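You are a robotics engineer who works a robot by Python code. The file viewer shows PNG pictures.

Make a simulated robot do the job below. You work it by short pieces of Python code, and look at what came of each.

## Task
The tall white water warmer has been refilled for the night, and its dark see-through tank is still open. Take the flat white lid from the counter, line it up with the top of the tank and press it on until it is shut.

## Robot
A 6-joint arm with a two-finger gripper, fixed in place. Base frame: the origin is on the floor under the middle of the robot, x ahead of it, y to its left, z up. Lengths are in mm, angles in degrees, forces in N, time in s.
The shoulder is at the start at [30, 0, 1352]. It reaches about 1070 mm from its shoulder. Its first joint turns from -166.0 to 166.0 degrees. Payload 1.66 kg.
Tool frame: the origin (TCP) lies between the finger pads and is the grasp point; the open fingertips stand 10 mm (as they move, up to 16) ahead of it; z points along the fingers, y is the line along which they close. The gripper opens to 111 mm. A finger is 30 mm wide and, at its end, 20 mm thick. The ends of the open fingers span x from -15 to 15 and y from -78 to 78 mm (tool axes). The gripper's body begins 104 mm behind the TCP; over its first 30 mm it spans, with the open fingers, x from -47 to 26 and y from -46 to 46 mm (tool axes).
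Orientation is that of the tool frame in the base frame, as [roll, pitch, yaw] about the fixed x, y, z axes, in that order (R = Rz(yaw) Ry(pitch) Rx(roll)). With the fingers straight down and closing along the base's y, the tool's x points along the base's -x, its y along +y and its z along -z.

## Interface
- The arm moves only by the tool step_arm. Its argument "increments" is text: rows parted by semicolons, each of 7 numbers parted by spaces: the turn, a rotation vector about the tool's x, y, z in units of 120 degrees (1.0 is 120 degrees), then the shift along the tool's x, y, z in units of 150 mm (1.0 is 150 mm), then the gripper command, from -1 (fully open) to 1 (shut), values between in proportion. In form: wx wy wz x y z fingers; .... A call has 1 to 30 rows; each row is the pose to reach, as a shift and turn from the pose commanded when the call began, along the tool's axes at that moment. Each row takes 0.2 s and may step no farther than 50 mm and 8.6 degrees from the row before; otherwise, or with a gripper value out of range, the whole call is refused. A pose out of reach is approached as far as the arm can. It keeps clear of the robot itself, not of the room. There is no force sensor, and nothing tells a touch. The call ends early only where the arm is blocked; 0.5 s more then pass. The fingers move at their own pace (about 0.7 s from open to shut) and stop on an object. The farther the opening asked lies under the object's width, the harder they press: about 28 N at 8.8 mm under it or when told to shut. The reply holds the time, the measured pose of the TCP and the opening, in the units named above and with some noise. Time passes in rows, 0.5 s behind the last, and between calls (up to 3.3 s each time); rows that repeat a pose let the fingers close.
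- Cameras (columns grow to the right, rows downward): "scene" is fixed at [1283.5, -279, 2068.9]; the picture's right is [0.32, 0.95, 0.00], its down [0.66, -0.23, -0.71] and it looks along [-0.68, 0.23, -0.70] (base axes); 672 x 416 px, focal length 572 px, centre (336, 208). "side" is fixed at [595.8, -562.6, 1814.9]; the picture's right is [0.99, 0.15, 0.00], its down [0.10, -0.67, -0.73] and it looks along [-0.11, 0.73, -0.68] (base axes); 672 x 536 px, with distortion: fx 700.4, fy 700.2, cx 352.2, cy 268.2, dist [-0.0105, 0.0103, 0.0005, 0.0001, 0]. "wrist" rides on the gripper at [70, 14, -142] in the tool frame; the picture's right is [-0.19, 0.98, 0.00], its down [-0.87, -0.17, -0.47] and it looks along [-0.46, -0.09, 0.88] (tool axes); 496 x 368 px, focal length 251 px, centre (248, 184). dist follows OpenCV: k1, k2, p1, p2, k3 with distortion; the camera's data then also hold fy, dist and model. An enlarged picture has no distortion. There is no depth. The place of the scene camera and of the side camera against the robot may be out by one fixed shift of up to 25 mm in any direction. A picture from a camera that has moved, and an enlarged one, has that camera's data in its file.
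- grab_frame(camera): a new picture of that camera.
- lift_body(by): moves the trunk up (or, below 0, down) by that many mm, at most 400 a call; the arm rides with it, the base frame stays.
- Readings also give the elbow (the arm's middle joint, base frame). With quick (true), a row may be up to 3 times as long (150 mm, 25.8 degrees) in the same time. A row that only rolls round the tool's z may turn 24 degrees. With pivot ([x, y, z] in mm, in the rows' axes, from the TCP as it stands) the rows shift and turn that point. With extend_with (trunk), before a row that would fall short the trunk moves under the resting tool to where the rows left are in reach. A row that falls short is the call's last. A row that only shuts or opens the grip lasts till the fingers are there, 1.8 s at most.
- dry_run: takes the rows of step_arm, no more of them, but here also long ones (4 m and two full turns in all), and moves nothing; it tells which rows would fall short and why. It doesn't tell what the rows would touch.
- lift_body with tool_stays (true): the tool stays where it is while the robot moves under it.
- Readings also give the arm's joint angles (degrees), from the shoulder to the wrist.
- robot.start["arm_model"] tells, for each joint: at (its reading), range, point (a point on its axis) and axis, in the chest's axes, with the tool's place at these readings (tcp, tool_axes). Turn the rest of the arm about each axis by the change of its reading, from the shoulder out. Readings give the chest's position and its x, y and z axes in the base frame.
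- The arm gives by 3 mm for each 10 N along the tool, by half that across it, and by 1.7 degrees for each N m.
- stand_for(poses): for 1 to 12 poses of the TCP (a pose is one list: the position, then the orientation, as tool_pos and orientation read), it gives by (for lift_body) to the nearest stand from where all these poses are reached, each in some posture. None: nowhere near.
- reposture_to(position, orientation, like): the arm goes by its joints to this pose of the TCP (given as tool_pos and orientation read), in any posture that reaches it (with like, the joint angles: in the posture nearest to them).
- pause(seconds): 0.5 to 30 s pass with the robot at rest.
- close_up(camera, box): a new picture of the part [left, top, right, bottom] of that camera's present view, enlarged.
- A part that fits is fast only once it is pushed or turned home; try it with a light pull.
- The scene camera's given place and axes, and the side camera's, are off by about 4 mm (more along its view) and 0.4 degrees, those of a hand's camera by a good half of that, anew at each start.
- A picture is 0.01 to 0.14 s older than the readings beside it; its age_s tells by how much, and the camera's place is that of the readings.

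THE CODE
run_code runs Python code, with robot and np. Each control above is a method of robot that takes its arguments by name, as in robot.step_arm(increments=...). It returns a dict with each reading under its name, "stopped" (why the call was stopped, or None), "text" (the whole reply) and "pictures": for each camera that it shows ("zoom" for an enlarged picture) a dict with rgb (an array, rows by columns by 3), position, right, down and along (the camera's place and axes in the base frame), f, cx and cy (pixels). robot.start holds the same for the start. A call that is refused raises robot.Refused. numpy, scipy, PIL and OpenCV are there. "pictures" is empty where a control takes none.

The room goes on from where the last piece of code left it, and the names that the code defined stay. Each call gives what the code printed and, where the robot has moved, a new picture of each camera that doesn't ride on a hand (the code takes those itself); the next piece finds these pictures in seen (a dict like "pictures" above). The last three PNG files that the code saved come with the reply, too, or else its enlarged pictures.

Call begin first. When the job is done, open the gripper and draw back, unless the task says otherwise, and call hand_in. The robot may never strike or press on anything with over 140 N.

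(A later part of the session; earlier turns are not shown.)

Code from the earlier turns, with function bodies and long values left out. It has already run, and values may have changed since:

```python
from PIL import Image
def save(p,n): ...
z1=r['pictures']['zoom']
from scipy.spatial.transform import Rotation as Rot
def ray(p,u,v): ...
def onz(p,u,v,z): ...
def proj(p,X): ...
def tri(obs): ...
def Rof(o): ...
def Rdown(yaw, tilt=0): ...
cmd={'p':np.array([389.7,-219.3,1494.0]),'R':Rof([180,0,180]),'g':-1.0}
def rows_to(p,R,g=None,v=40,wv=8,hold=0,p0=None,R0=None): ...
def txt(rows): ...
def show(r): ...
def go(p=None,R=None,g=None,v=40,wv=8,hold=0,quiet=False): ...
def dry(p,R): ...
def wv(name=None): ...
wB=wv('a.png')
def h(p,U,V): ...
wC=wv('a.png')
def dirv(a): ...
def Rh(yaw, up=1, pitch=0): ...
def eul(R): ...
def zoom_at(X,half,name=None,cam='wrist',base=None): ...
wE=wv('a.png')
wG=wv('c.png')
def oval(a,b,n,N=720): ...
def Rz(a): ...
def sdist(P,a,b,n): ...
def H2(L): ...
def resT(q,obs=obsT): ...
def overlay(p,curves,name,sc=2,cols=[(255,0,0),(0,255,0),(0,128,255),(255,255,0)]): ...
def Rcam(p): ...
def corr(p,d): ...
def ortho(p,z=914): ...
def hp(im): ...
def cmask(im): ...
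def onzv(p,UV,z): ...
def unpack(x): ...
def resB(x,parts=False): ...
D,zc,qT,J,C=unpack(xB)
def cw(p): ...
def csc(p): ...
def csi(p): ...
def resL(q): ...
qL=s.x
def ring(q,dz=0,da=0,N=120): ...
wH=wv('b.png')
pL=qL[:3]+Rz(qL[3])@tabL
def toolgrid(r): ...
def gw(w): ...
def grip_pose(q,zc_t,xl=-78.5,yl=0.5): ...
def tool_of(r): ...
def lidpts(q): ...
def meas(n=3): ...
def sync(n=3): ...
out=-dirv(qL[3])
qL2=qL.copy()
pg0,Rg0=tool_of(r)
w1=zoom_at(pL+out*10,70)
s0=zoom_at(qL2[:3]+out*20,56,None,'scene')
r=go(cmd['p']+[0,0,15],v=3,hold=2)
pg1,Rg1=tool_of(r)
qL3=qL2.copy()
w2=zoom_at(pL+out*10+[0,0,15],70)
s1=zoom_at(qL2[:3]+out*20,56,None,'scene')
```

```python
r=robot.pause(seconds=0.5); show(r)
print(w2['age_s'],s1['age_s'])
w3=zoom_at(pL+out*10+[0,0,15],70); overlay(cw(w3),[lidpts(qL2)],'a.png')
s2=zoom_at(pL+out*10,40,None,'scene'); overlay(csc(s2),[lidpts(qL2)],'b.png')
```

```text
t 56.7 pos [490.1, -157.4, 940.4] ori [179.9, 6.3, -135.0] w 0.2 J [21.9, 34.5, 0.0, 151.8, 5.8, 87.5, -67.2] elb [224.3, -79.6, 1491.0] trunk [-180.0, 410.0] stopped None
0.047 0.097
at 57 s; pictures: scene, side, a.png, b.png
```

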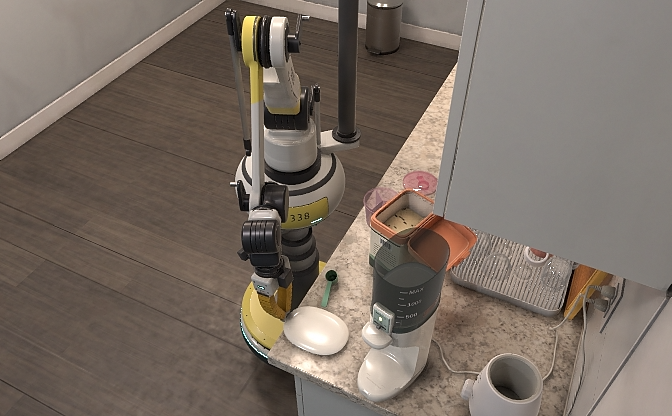

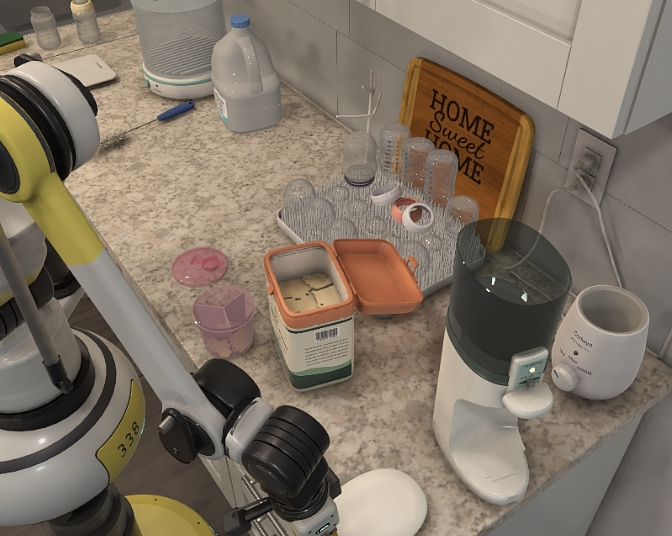

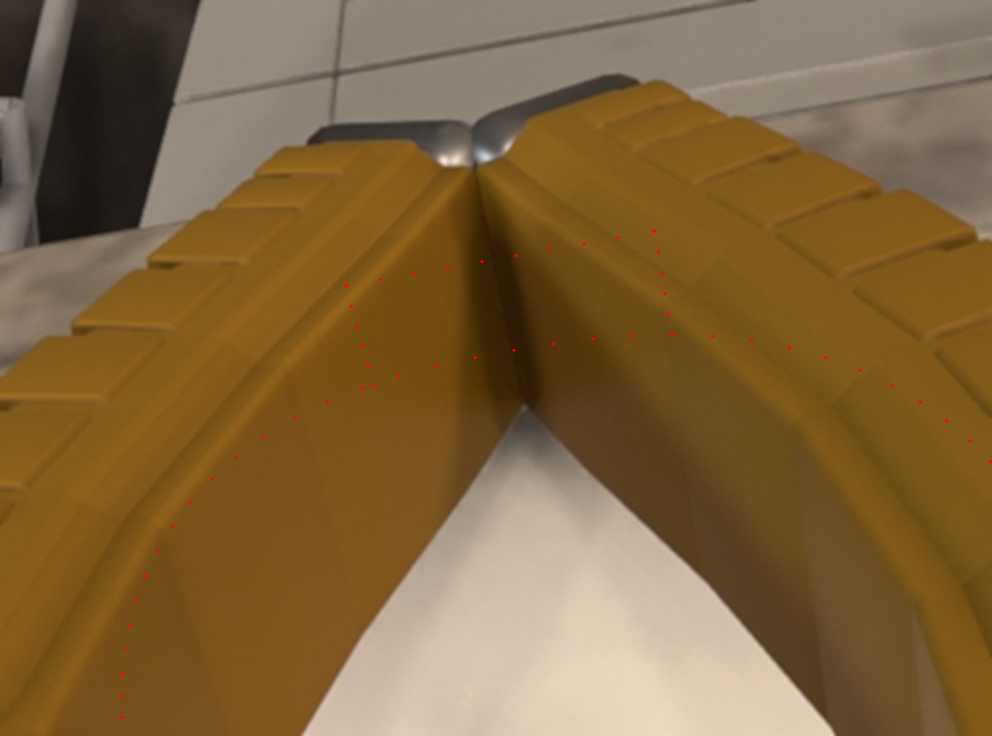

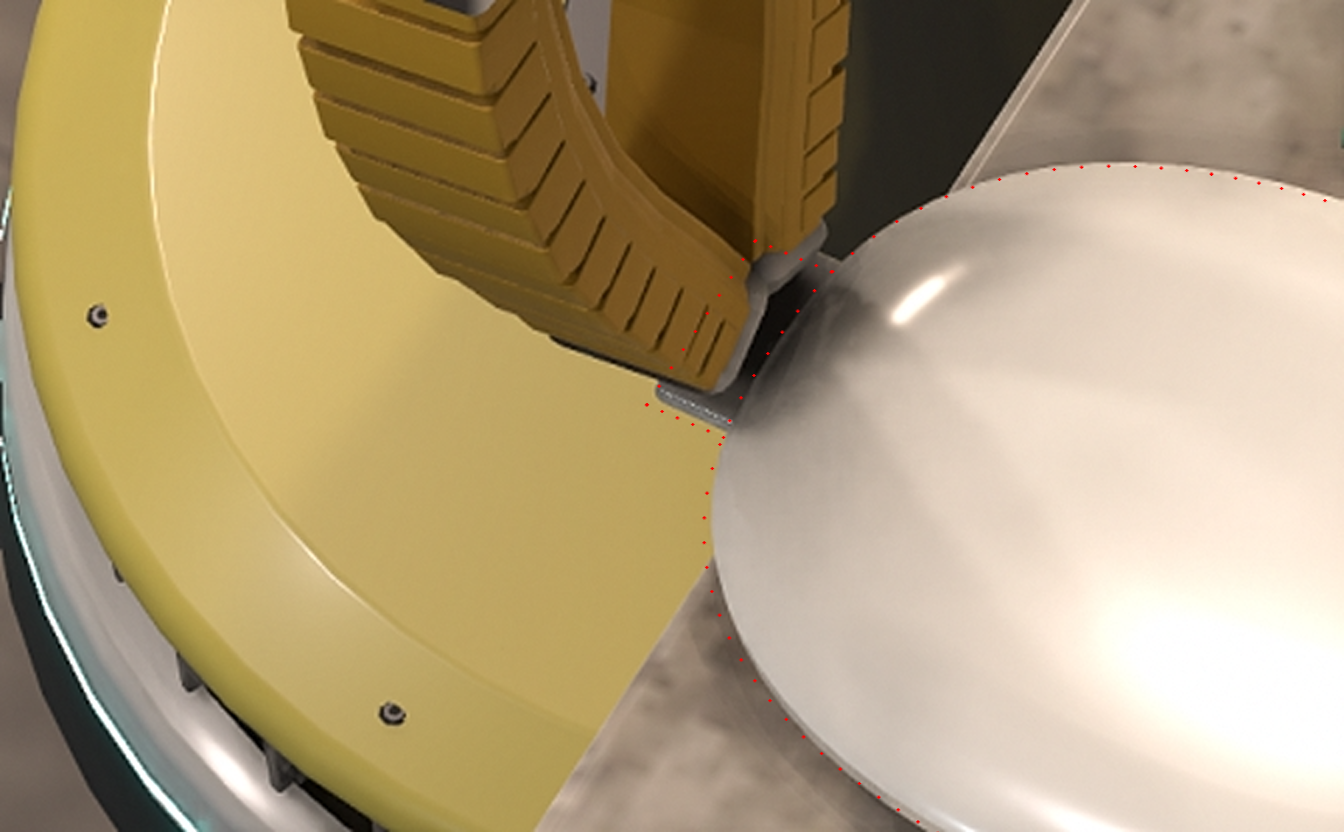

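```python
r=go(g=gw(42),hold=4)
TILT=-3
qL2[:3]+=np.array([-0.3,0.6,0])
pg,Rg=grip_pose(qL2,1.5,xl=-78.5,yl=0); print(pg)
r=go([pg[0],pg[1],cmd['p'][2]],Rg,hold=1)
r=go(pg,Rg,v=4,hold=1)
w1=zoom_at(pL+out*10,70); overlay(cw(w1),[lidpts(qL2)],'a.png')
s2=zoom_at(pL+out*10,40,None,'scene'); overlay(csc(s2),[lidpts(qL2)],'b.png')
r=go(g=gw(24),hold=5)
s3=zoom_at(pL+out*10,40,None,'scene'); overlay(csc(s3),[lidpts(qL2)],'c.png')
```

```text
t 58.2 pos [490.1, -157.4, 940.3] ori [179.9, 6.3, -135.0] w 42.0 J [21.9, 34.5, 0.0, 151.8, 5.8, 87.5, -67.2] elb [224.3, -79.6, 1491.0] trunk [-180.0, 410.0] stopped None
  err [-0.3  0.1  0.5] [ 0.28 -0.14 -0.17]
[ 491.16075245 -156.50511806  918.14214475]
t 58.9 pos [490.8, -156.5, 938.9] ori [-179.9, 3.3, -134.9] w 42.0 J [20.4, 34.7, 0.0, 151.1, 3.0, 88.6, -65.5] elb [231.7, -75.7, 1492.3] trunk [-180.0, 410.0] stopped None
  err [-0.4  0.  -0.9] [ 0.14 -0.28 -0.08]
t 60.4 pos [491.9, -156.9, 918.4] ori [-179.9, 3.3, -134.9] w 42.0 J [20.3, 38.1, 0.0, 154.3, 3.0, 88.5, -65.5] elb [245.3, -80.3, 1477.2] trunk [-180.0, 410.0] stopped None
  err [ 0.7 -0.4  0.3] [ 0.14 -0.28 -0.08]
t 62.2 pos [492.0, -156.7, 918.2] ori [-179.9, 3.3, -134.9] w 28.8 J [20.3, 38.2, 0.0, 154.3, 3.0, 88.6, -65.5] elb [245.3, -80.3, 1477.2] trunk [-180.0, 410.0] stopped None
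  err [ 0.8 -0.2  0.1] [ 0.14 -0.28 -0.08]
at 62 s; pictures: scene, side, a.png, b.png, c.png
```

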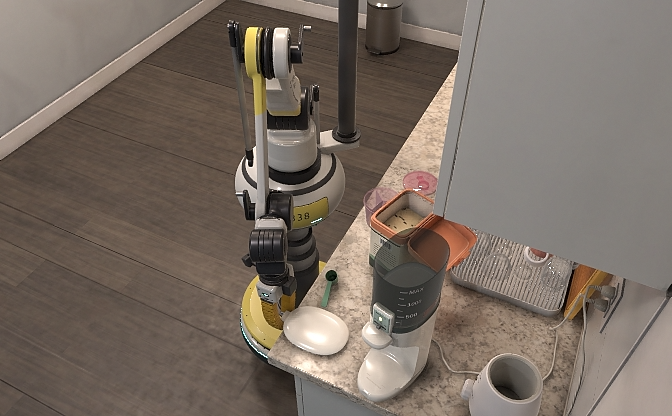

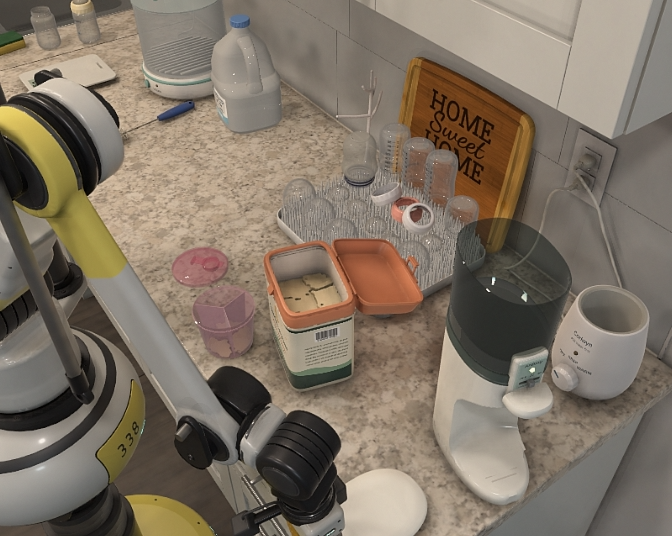

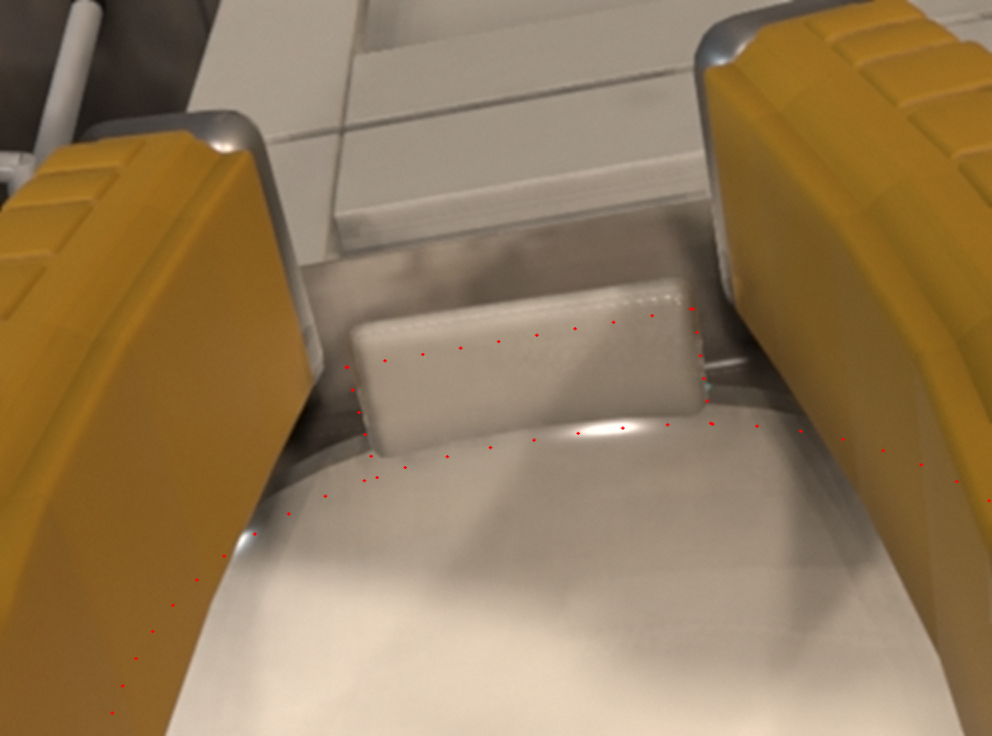

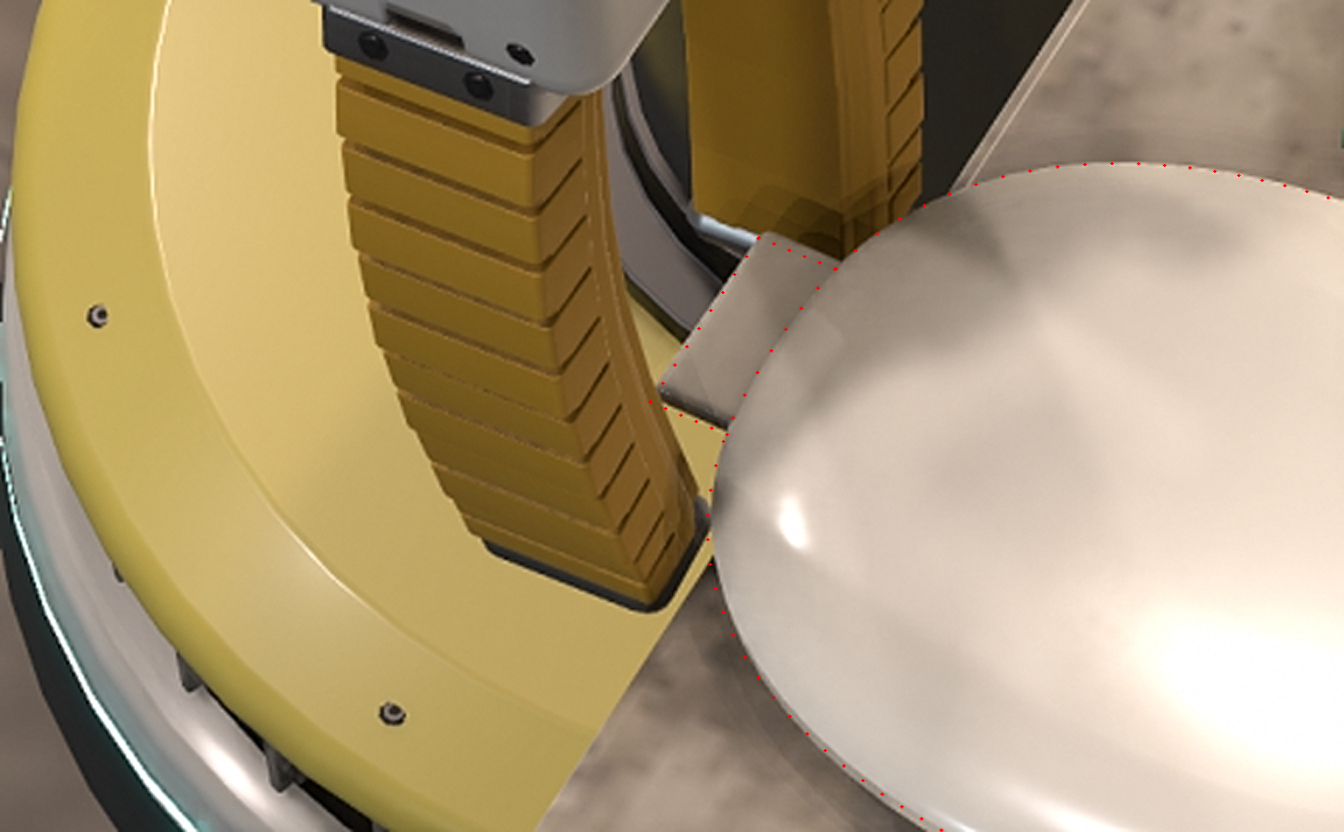

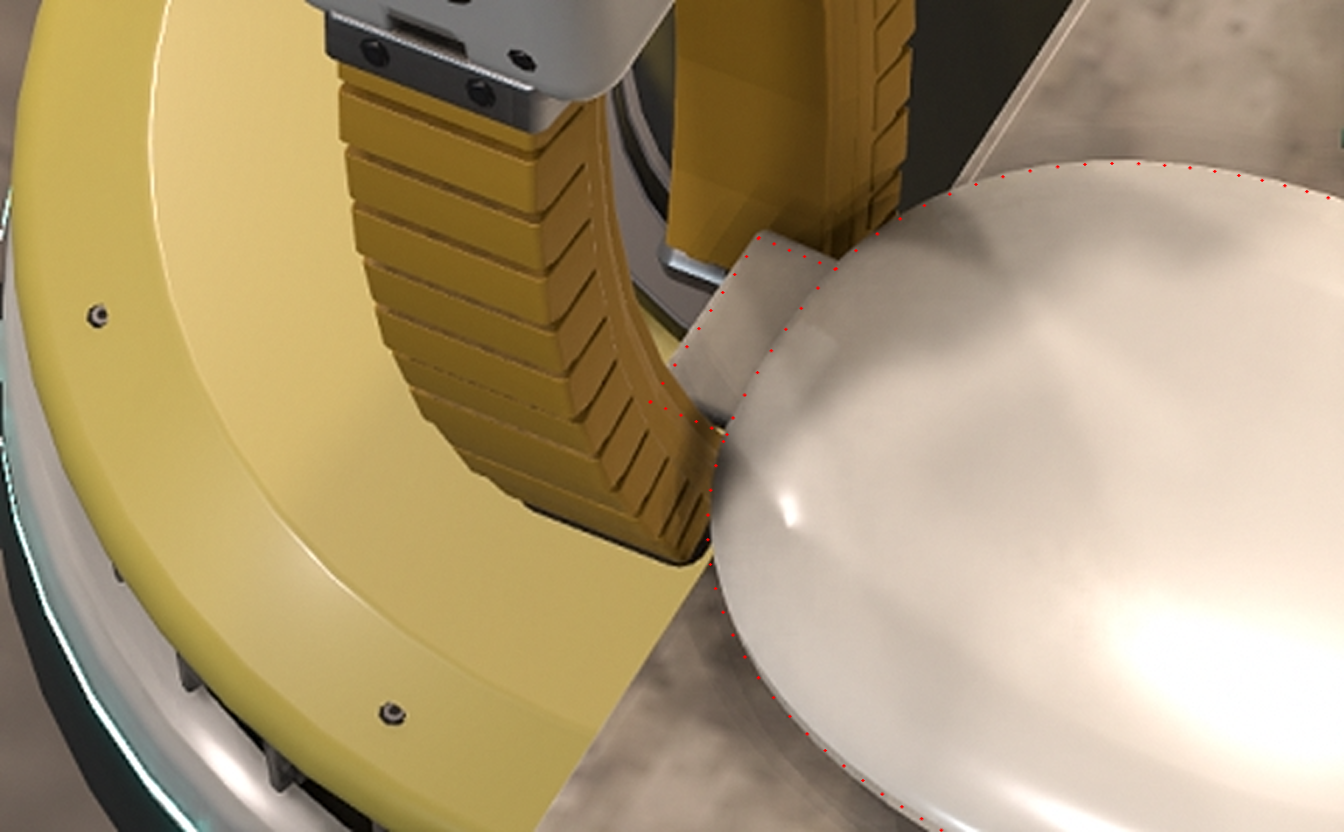

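```python
r=go(g=gw(19),hold=4)
pg0,Rg0=tool_of(r)
s0=zoom_at(qL2[:3]+out*10,56,None,'scene'); w0=zoom_at(pL+out*10,70)
r=go(cmd['p']+[0,0,10],v=2.5,hold=1)
pg1,Rg1=tool_of(r)
qL3=qL2.copy(); qL3[:3]+=pg1-pg0
s1=zoom_at(qL2[:3]+out*10,56,None,'scene'); overlay(csc(s1),[lidpts(qL3)],'a.png')
r=robot.pause(seconds=2); show(r)
s2=zoom_at(qL2[:3]+out*10,56,None,'scene'); overlay(csc(s2),[lidpts(qL3)],'b.png')
w2=zoom_at(pL+out*10+[0,0,10],70); overlay(cw(w2),[lidpts(qL3)],'c.png')
```

```text
t 63.8 pos [492.0, -156.8, 918.1] ori [-179.9, 3.3, -134.9] w 22.4 J [20.3, 38.2, 0.0, 154.3, 3.0, 88.6, -65.5] elb [245.3, -80.3, 1477.2] trunk [-180.0, 410.0] stopped None
  err [ 0.8 -0.3 -0. ] [ 0.14 -0.28 -0.08]
t 64.9 pos [491.8, -157.3, 927.7] ori [-179.9, 3.3, -134.9] w 22.1 J [20.3, 36.6, 0.0, 152.8, 2.9, 88.6, -65.5] elb [239.8, -75.6, 1483.5] trunk [-180.0, 410.0] stopped None
  err [ 0.6 -0.8 -0.4] [ 0.14 -0.28 -0.08]
t 66.9 pos [491.8, -157.4, 927.6] ori [-179.9, 3.3, -134.9] w 22.1 J [20.3, 36.6, 0.0, 152.9, 3.0, 88.6, -65.5] elb [237.6, -79.8, 1484.2] trunk [-180.0, 410.0] stopped None
at 67 s; pictures: scene, side, a.png, b.png, c.png
```

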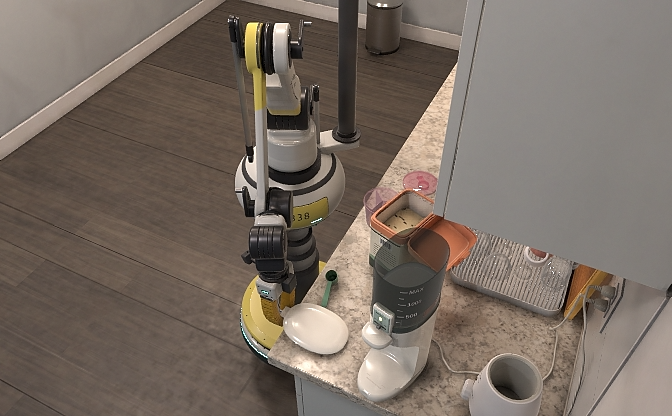

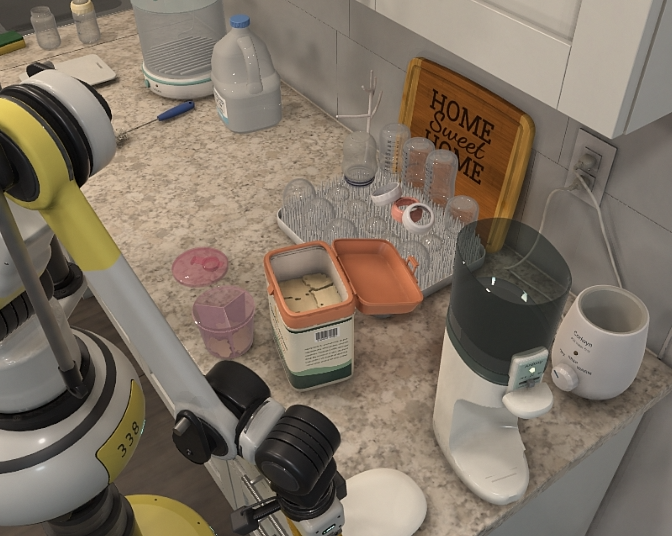

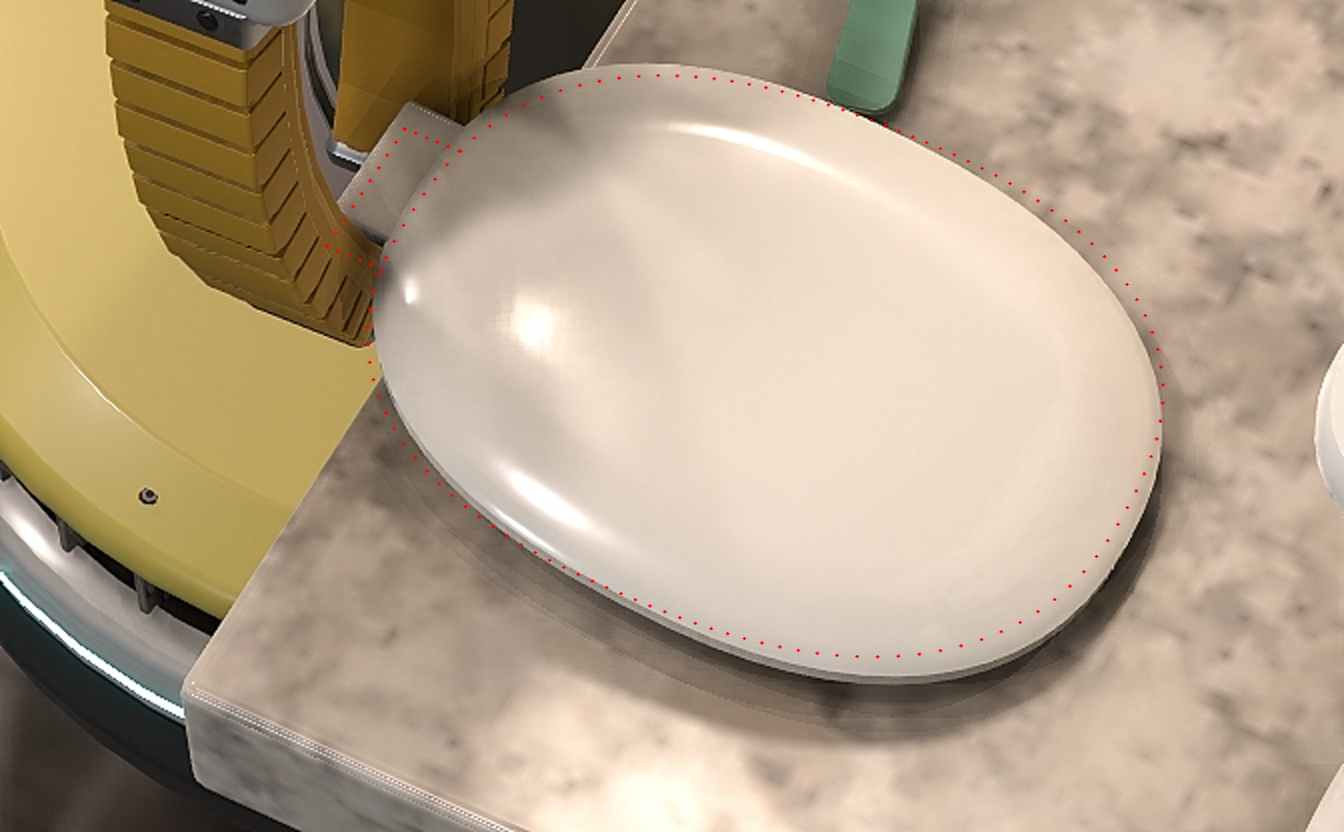

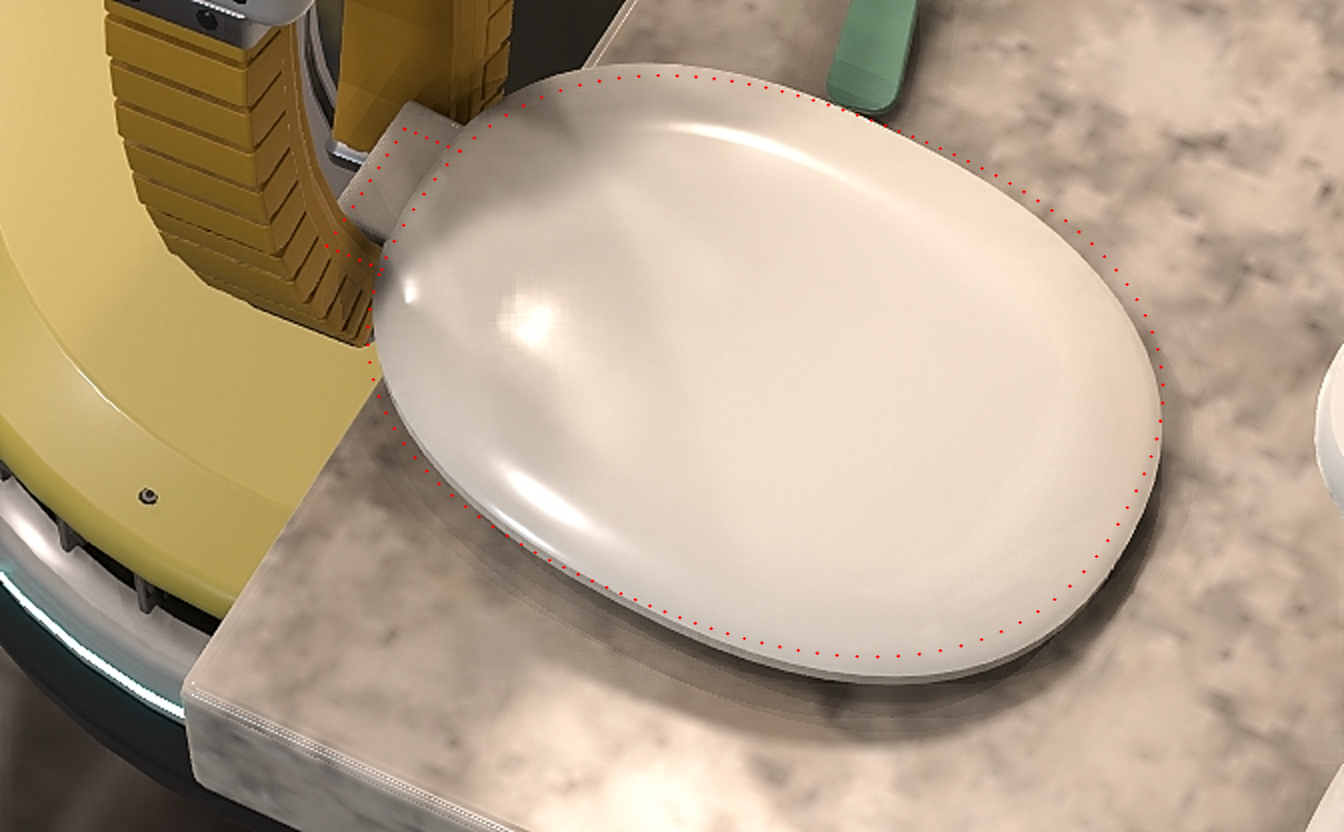

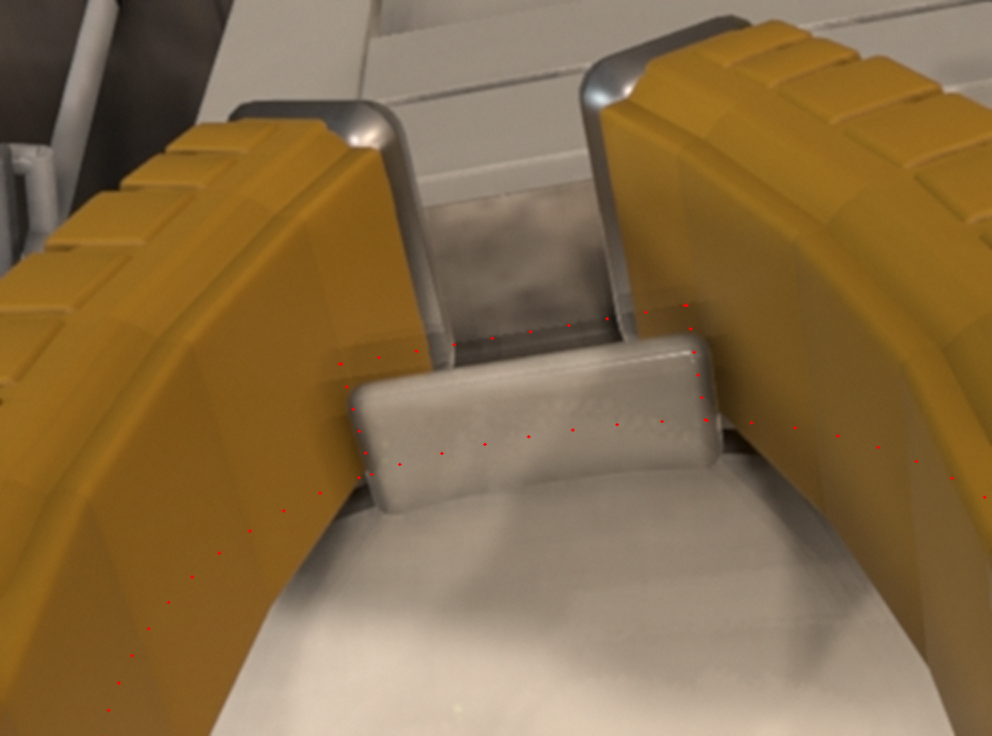

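```python
overlay(csc(s0),[lidpts(qL2)],'a.png'); overlay(cw(w0),[lidpts(qL2)],'b.png')
wx=wv('c.png')
```

```text
at 67 s; pictures: a.png, b.png, c.png
```

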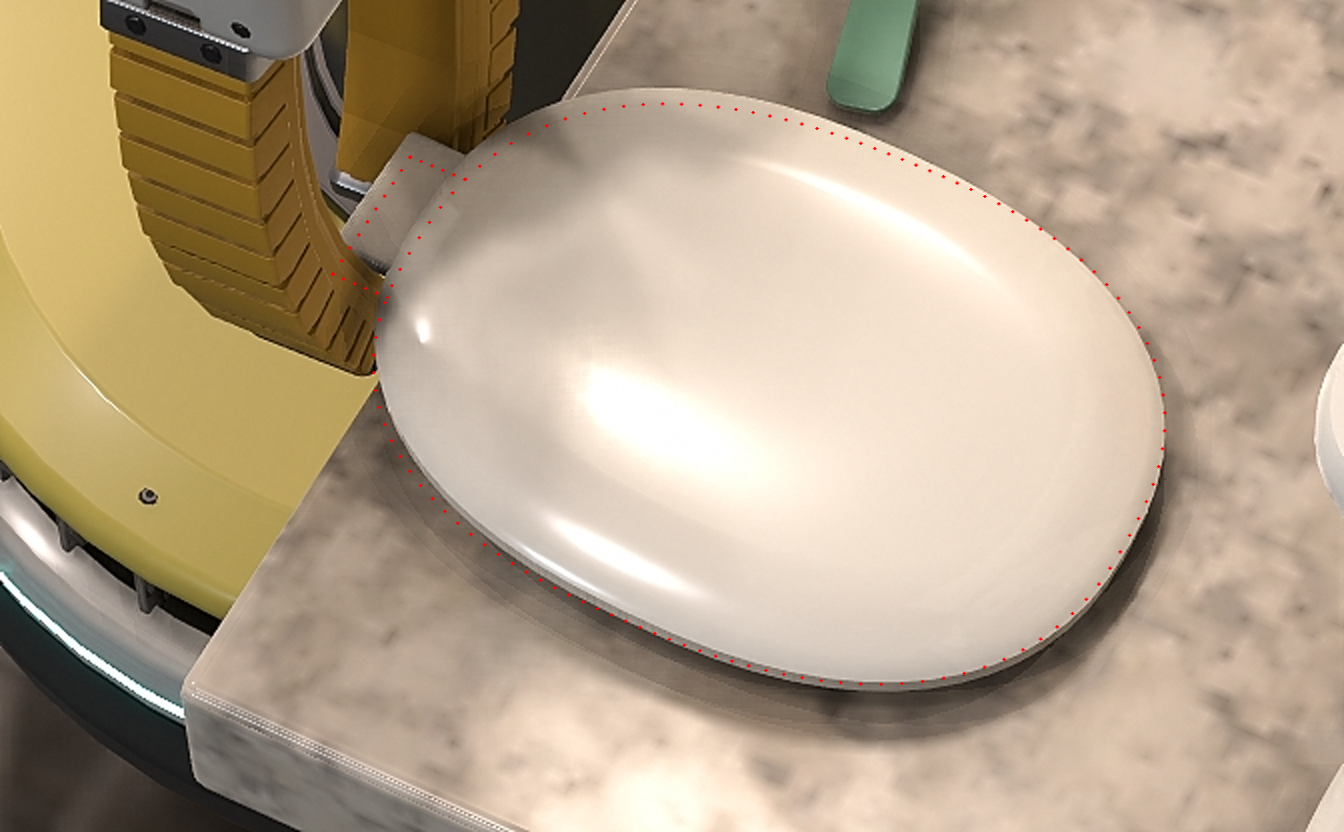

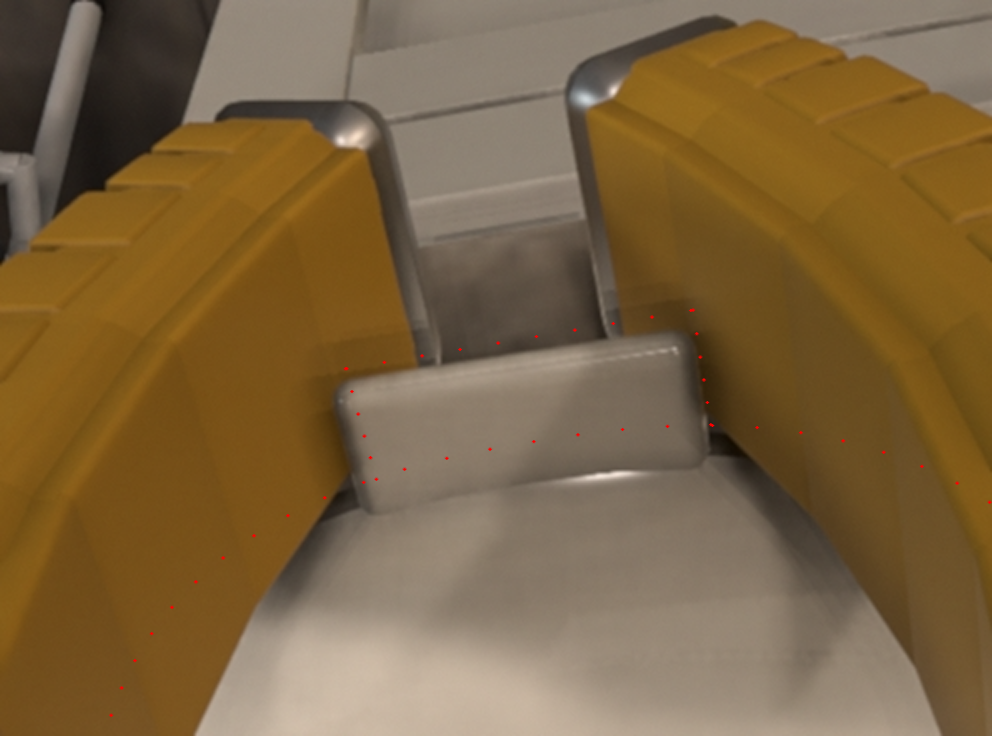

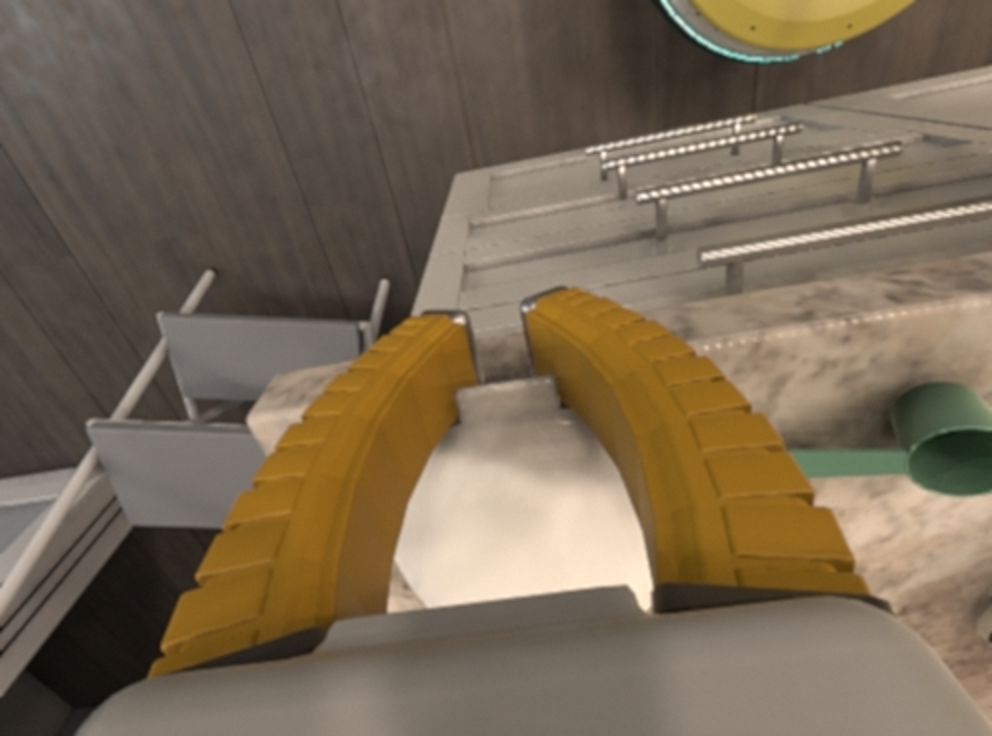

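```python
r=go(cmd['p']+[0,0,-10],v=2.5,hold=1,quiet=True)
r=go(g=gw(26),hold=4,quiet=True)
r=go(g=gw(42),hold=4)
r=go(cmd['p']+[0,0,3.2],v=2,hold=1)
s0=zoom_at(qL2[:3]+out*10,56,None,'scene'); w0=zoom_at(pL+out*10,70)
overlay(csc(s0),[lidpts(qL2)],'a.png'); overlay(cw(w0),[lidpts(qL2)],'b.png')
```

```text
t 70.8 pos [491.1, -156.7, 916.4] ori [-179.9, 3.3, -134.9] w 42.6 J [20.3, 38.1, 0.0, 154.2, 3.0, 88.6, -65.5] elb [247.4, -79.1, 1480.9] trunk [-180.0, 410.0] stopped None
  err [-0.1 -0.2 -1.7] [ 0.14 -0.28 -0.08]
t 71.5 pos [492.2, -157.0, 921.3] ori [-179.9, 3.3, -134.9] w 42.6 J [20.3, 37.7, 0.0, 153.9, 3.0, 88.6, -65.5] elb [243.3, -80.5, 1479.1] trunk [-180.0, 410.0] stopped None
  err [ 1.  -0.5 -0. ] [ 0.14 -0.28 -0.08]
at 72 s; pictures: scene, side, a.png, b.png
```

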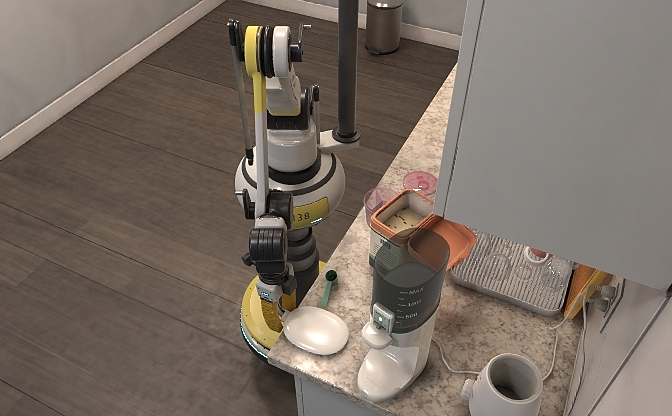

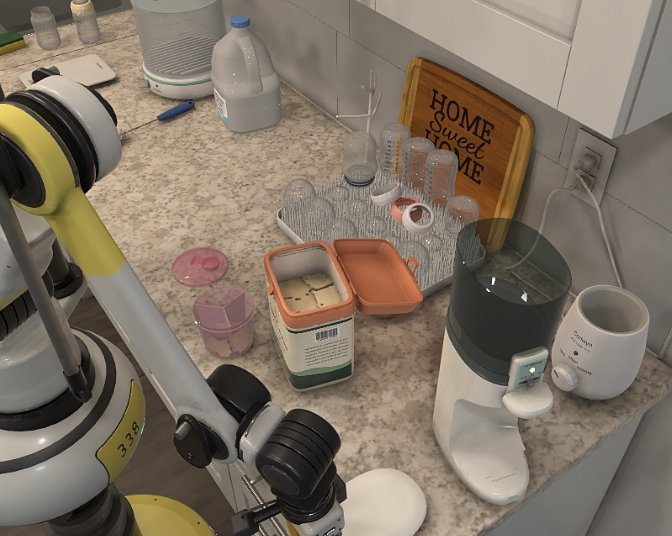

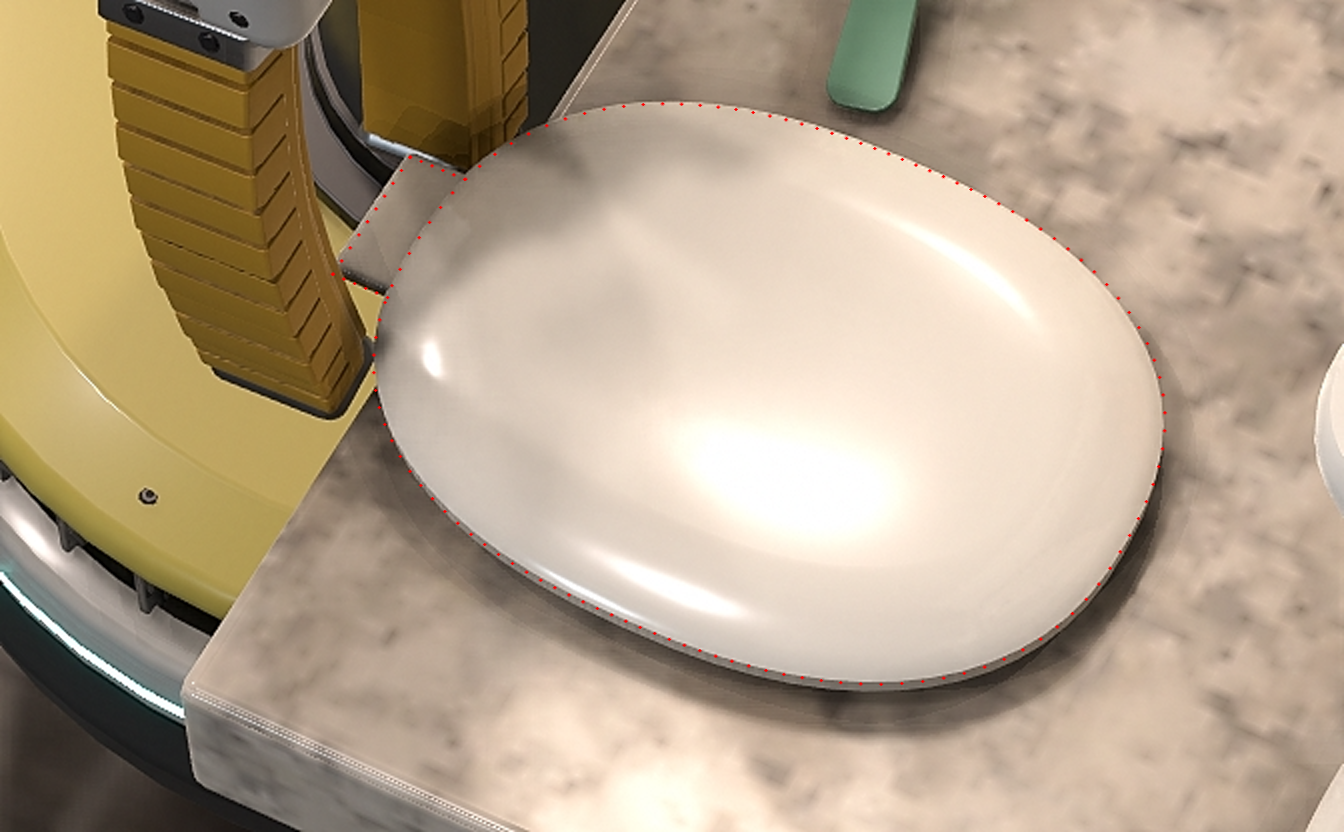

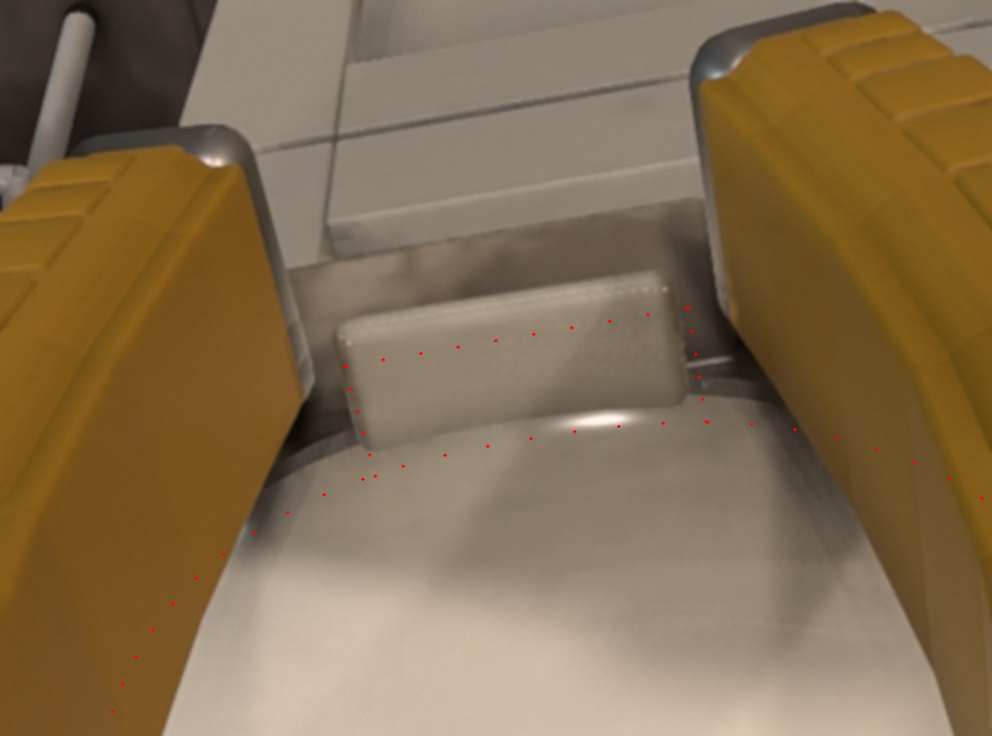

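```python
ims=[]
for wcmd in (26,22,18):
    r=go(g=gw(wcmd),hold=4)
    ims.append(zoom_at(pL+out*10,70)['rgb'])
s0=zoom_at(qL2[:3]+out*10,56,None,'scene'); overlay(csc(s0),[lidpts(qL2)],'b.png')
Image.fromarray(np.hstack(ims)).save('a.png')
```

```text
t 73.1 pos [492.3, -157.0, 921.1] ori [-180.0, 3.3, -134.9] w 30.7 J [20.3, 37.7, 0.0, 153.9, 3.0, 88.6, -65.4] elb [243.3, -80.3, 1480.6] trunk [-180.0, 410.0] stopped None
  err [ 1.1 -0.5 -0.2] [ 0.21 -0.21 -0.08]
t 74.5 pos [492.3, -157.0, 921.0] ori [-180.0, 3.3, -134.9] w 23.6 J [20.3, 37.7, 0.0, 153.9, 3.0, 88.6, -65.4] elb [243.3, -80.3, 1480.6] trunk [-180.0, 410.0] stopped None
  err [ 1.1 -0.5 -0.3] [ 0.21 -0.21 -0.08]
t 76.1 pos [491.7, -156.6, 920.8] ori [-180.0, 3.3, -134.9] w 21.6 J [20.3, 37.6, 0.0, 153.7, 3.0, 88.6, -65.4] elb [244.5, -79.1, 1479.3] trunk [-180.0, 410.0] stopped None
  err [ 0.5 -0.1 -0.5] [ 0.21 -0.21 -0.08]
at 76 s; pictures: scene, side, b.png, a.png
```

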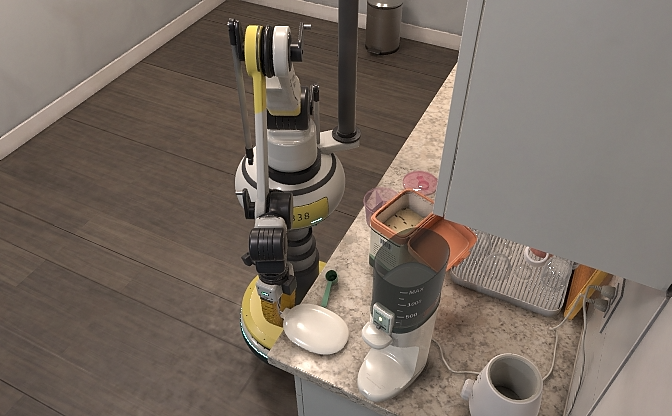

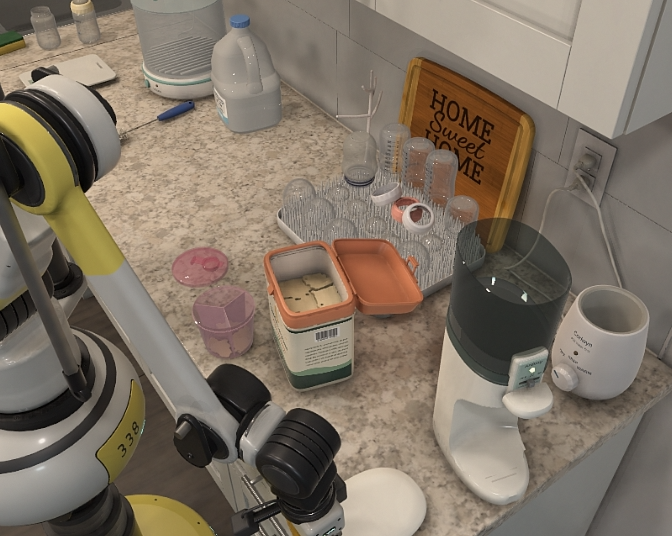

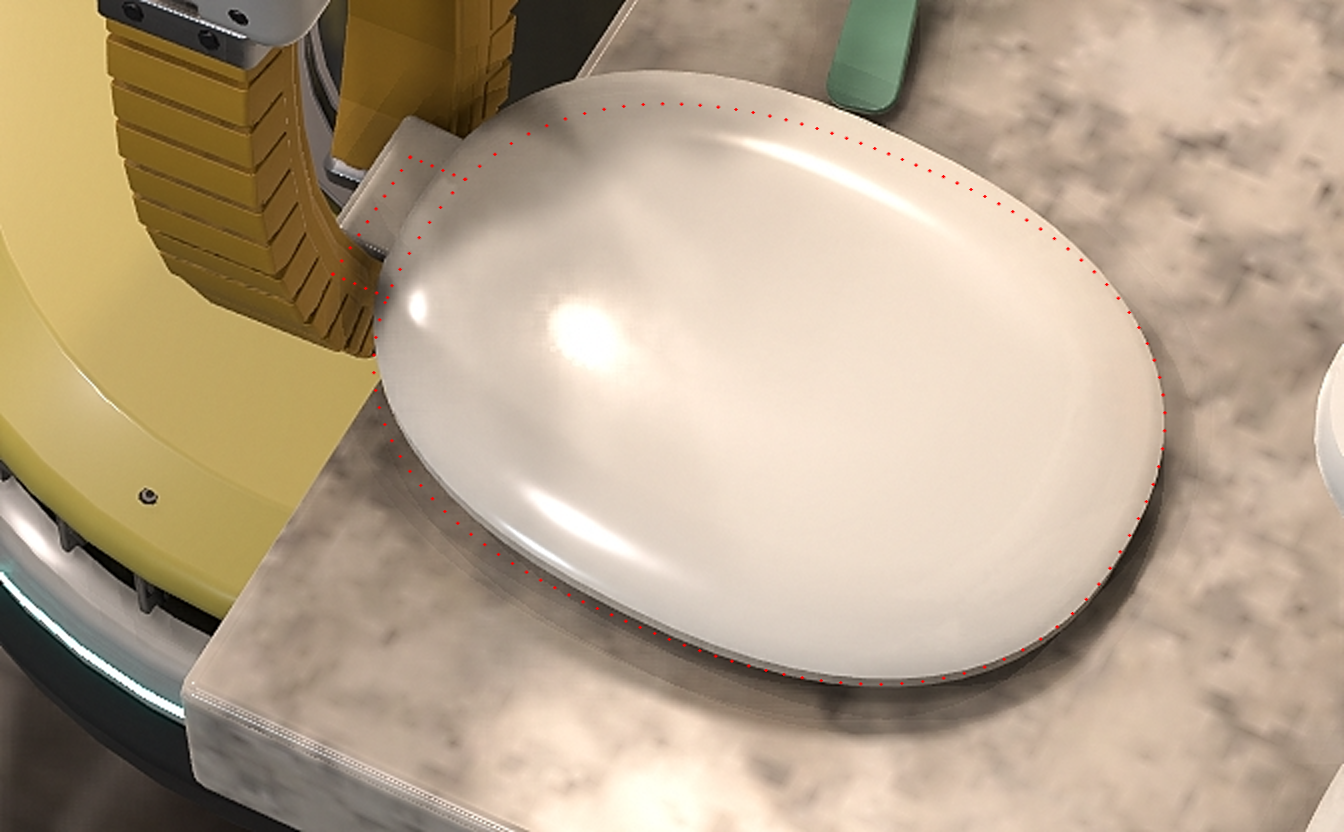

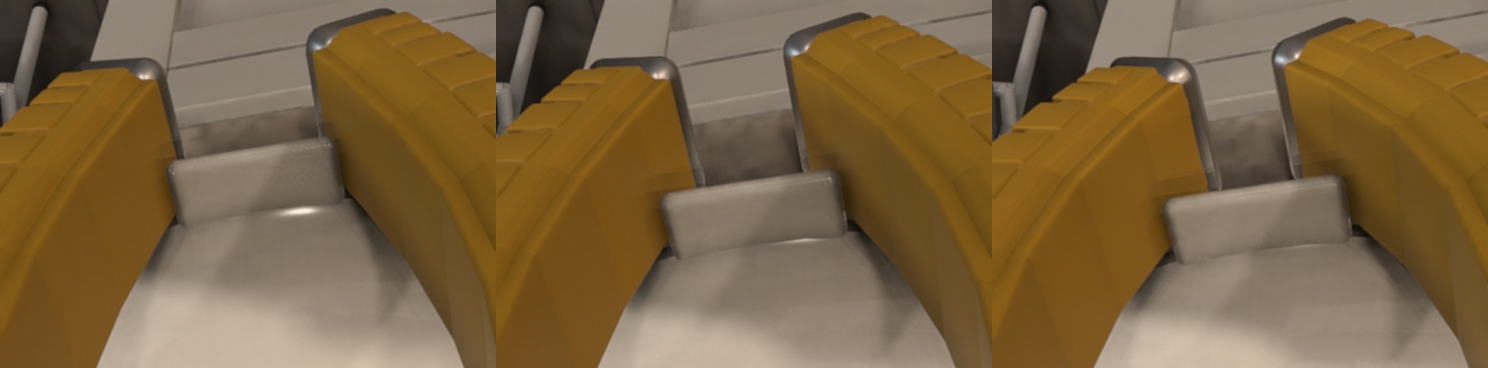

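```python
# counter edges from corrected cameras
Ksc=onz(csc(s0),186/2-.25,688/2-.25,zc); print('corner',Ksc)
e1=onz(csc(z1),110,297,zc);e2=onz(csc(z1),305,408,zc);e3=onz(csc(z1),262,55,zc)
print(e1,e2,e3,np.degrees(np.arctan2(*(e2-e1)[1::-1])),np.degrees(np.arctan2(*(e3-e1)[1::-1])))
print('stool rail',tri([h(cw(wG),118,181),h(cw(wE),36,476),h(cw(wH),120,331)]))
print('stool steps',tri([h(cw(wE),176,264),h(cw(wC),139,373),h(cw(wB),403,526)]),tri([h(cw(wE),220,207),h(cw(wC),197,287),h(cw(wB),395,440)]))
K=np.array([577,-213.5,0]);U=dirv(45);V=dirv(135)
def Rt(lidyaw,roll=0,pitch=0):
    # tangential pinch: tool x = outward along the tab, tool z = lid's -y, closing vertical
    x=-dirv(lidyaw); z=dirv(lidyaw-90); y=np.cross(z,x)
    return np.stack([x,y,z],1)@Rot.from_euler('zx',[roll,pitch],degrees=True).as_matrix()
print(np.round(Rt(135),2))
pP=K+68*U+(66-93.5)*V-5*U+[0,0,919.4]; print(pP)
pQ=qT[:3]+Rz(qT[3])@np.array([-93.5,5,2]); print(pQ)
print(robot.stand_for(poses=[list(pP)+eul(Rt(135)),list(pP-60*U)+eul(Rt(135)),list(pP+[0,0,30])+eul(Rt(135))])['text'])
print(robot.stand_for(poses=[list(pQ)+eul(Rt(qT[3])),list(pQ+[0,0,40])+eul(Rt(qT[3]))])['text'])
dry(pP,Rt(135))
```

```text
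corner [ 580.25470114 -213.788335    912.25145492]
[ 585.59413139 -213.60723828  912.25145492] [779.59723264 -52.3348702  912.25145492] [291.73147337  72.14426048 912.25145492] 39.73632647184461 135.8017486349257
stool rail (array([ 845.2847688 , -148.30661618, 1265.12026824]), [np.float64(48.166668696967825), np.float64(16.927392771618237), np.float64(32.53702632397727)])
stool steps (array([1158.42476008, -445.2276502 ,  453.42868206]), [np.float64(2.3417773570022113), np.float64(2.2590144786831026), np.float64(1.1984938408758419)]) (array([1090.23491241, -483.28016536,  235.46841974]), [np.float64(2.1035069771168255), np.float64(2.7044976452138454), np.float64(1.1608579394623533)])
[[ 0.71  0.    0.71]
 [-0.71  0.    0.71]
 [ 0.   -1.    0.  ]]
[ 640.9931637  -188.39770927  919.4       ]
[ 735.63261204  -24.15364201 1280.58129233]
by: 0.0
by: 0.0
would fall short: row 1 (row 1: joint 3 at its end (1 is at the shoulder); short by 97.0 mm and 77.0 degrees; another posture of the arm reaches the last pose; with extend_with the robot looks for a place from which the rows are in reach)
at 76 s; pictures: scene, side
```

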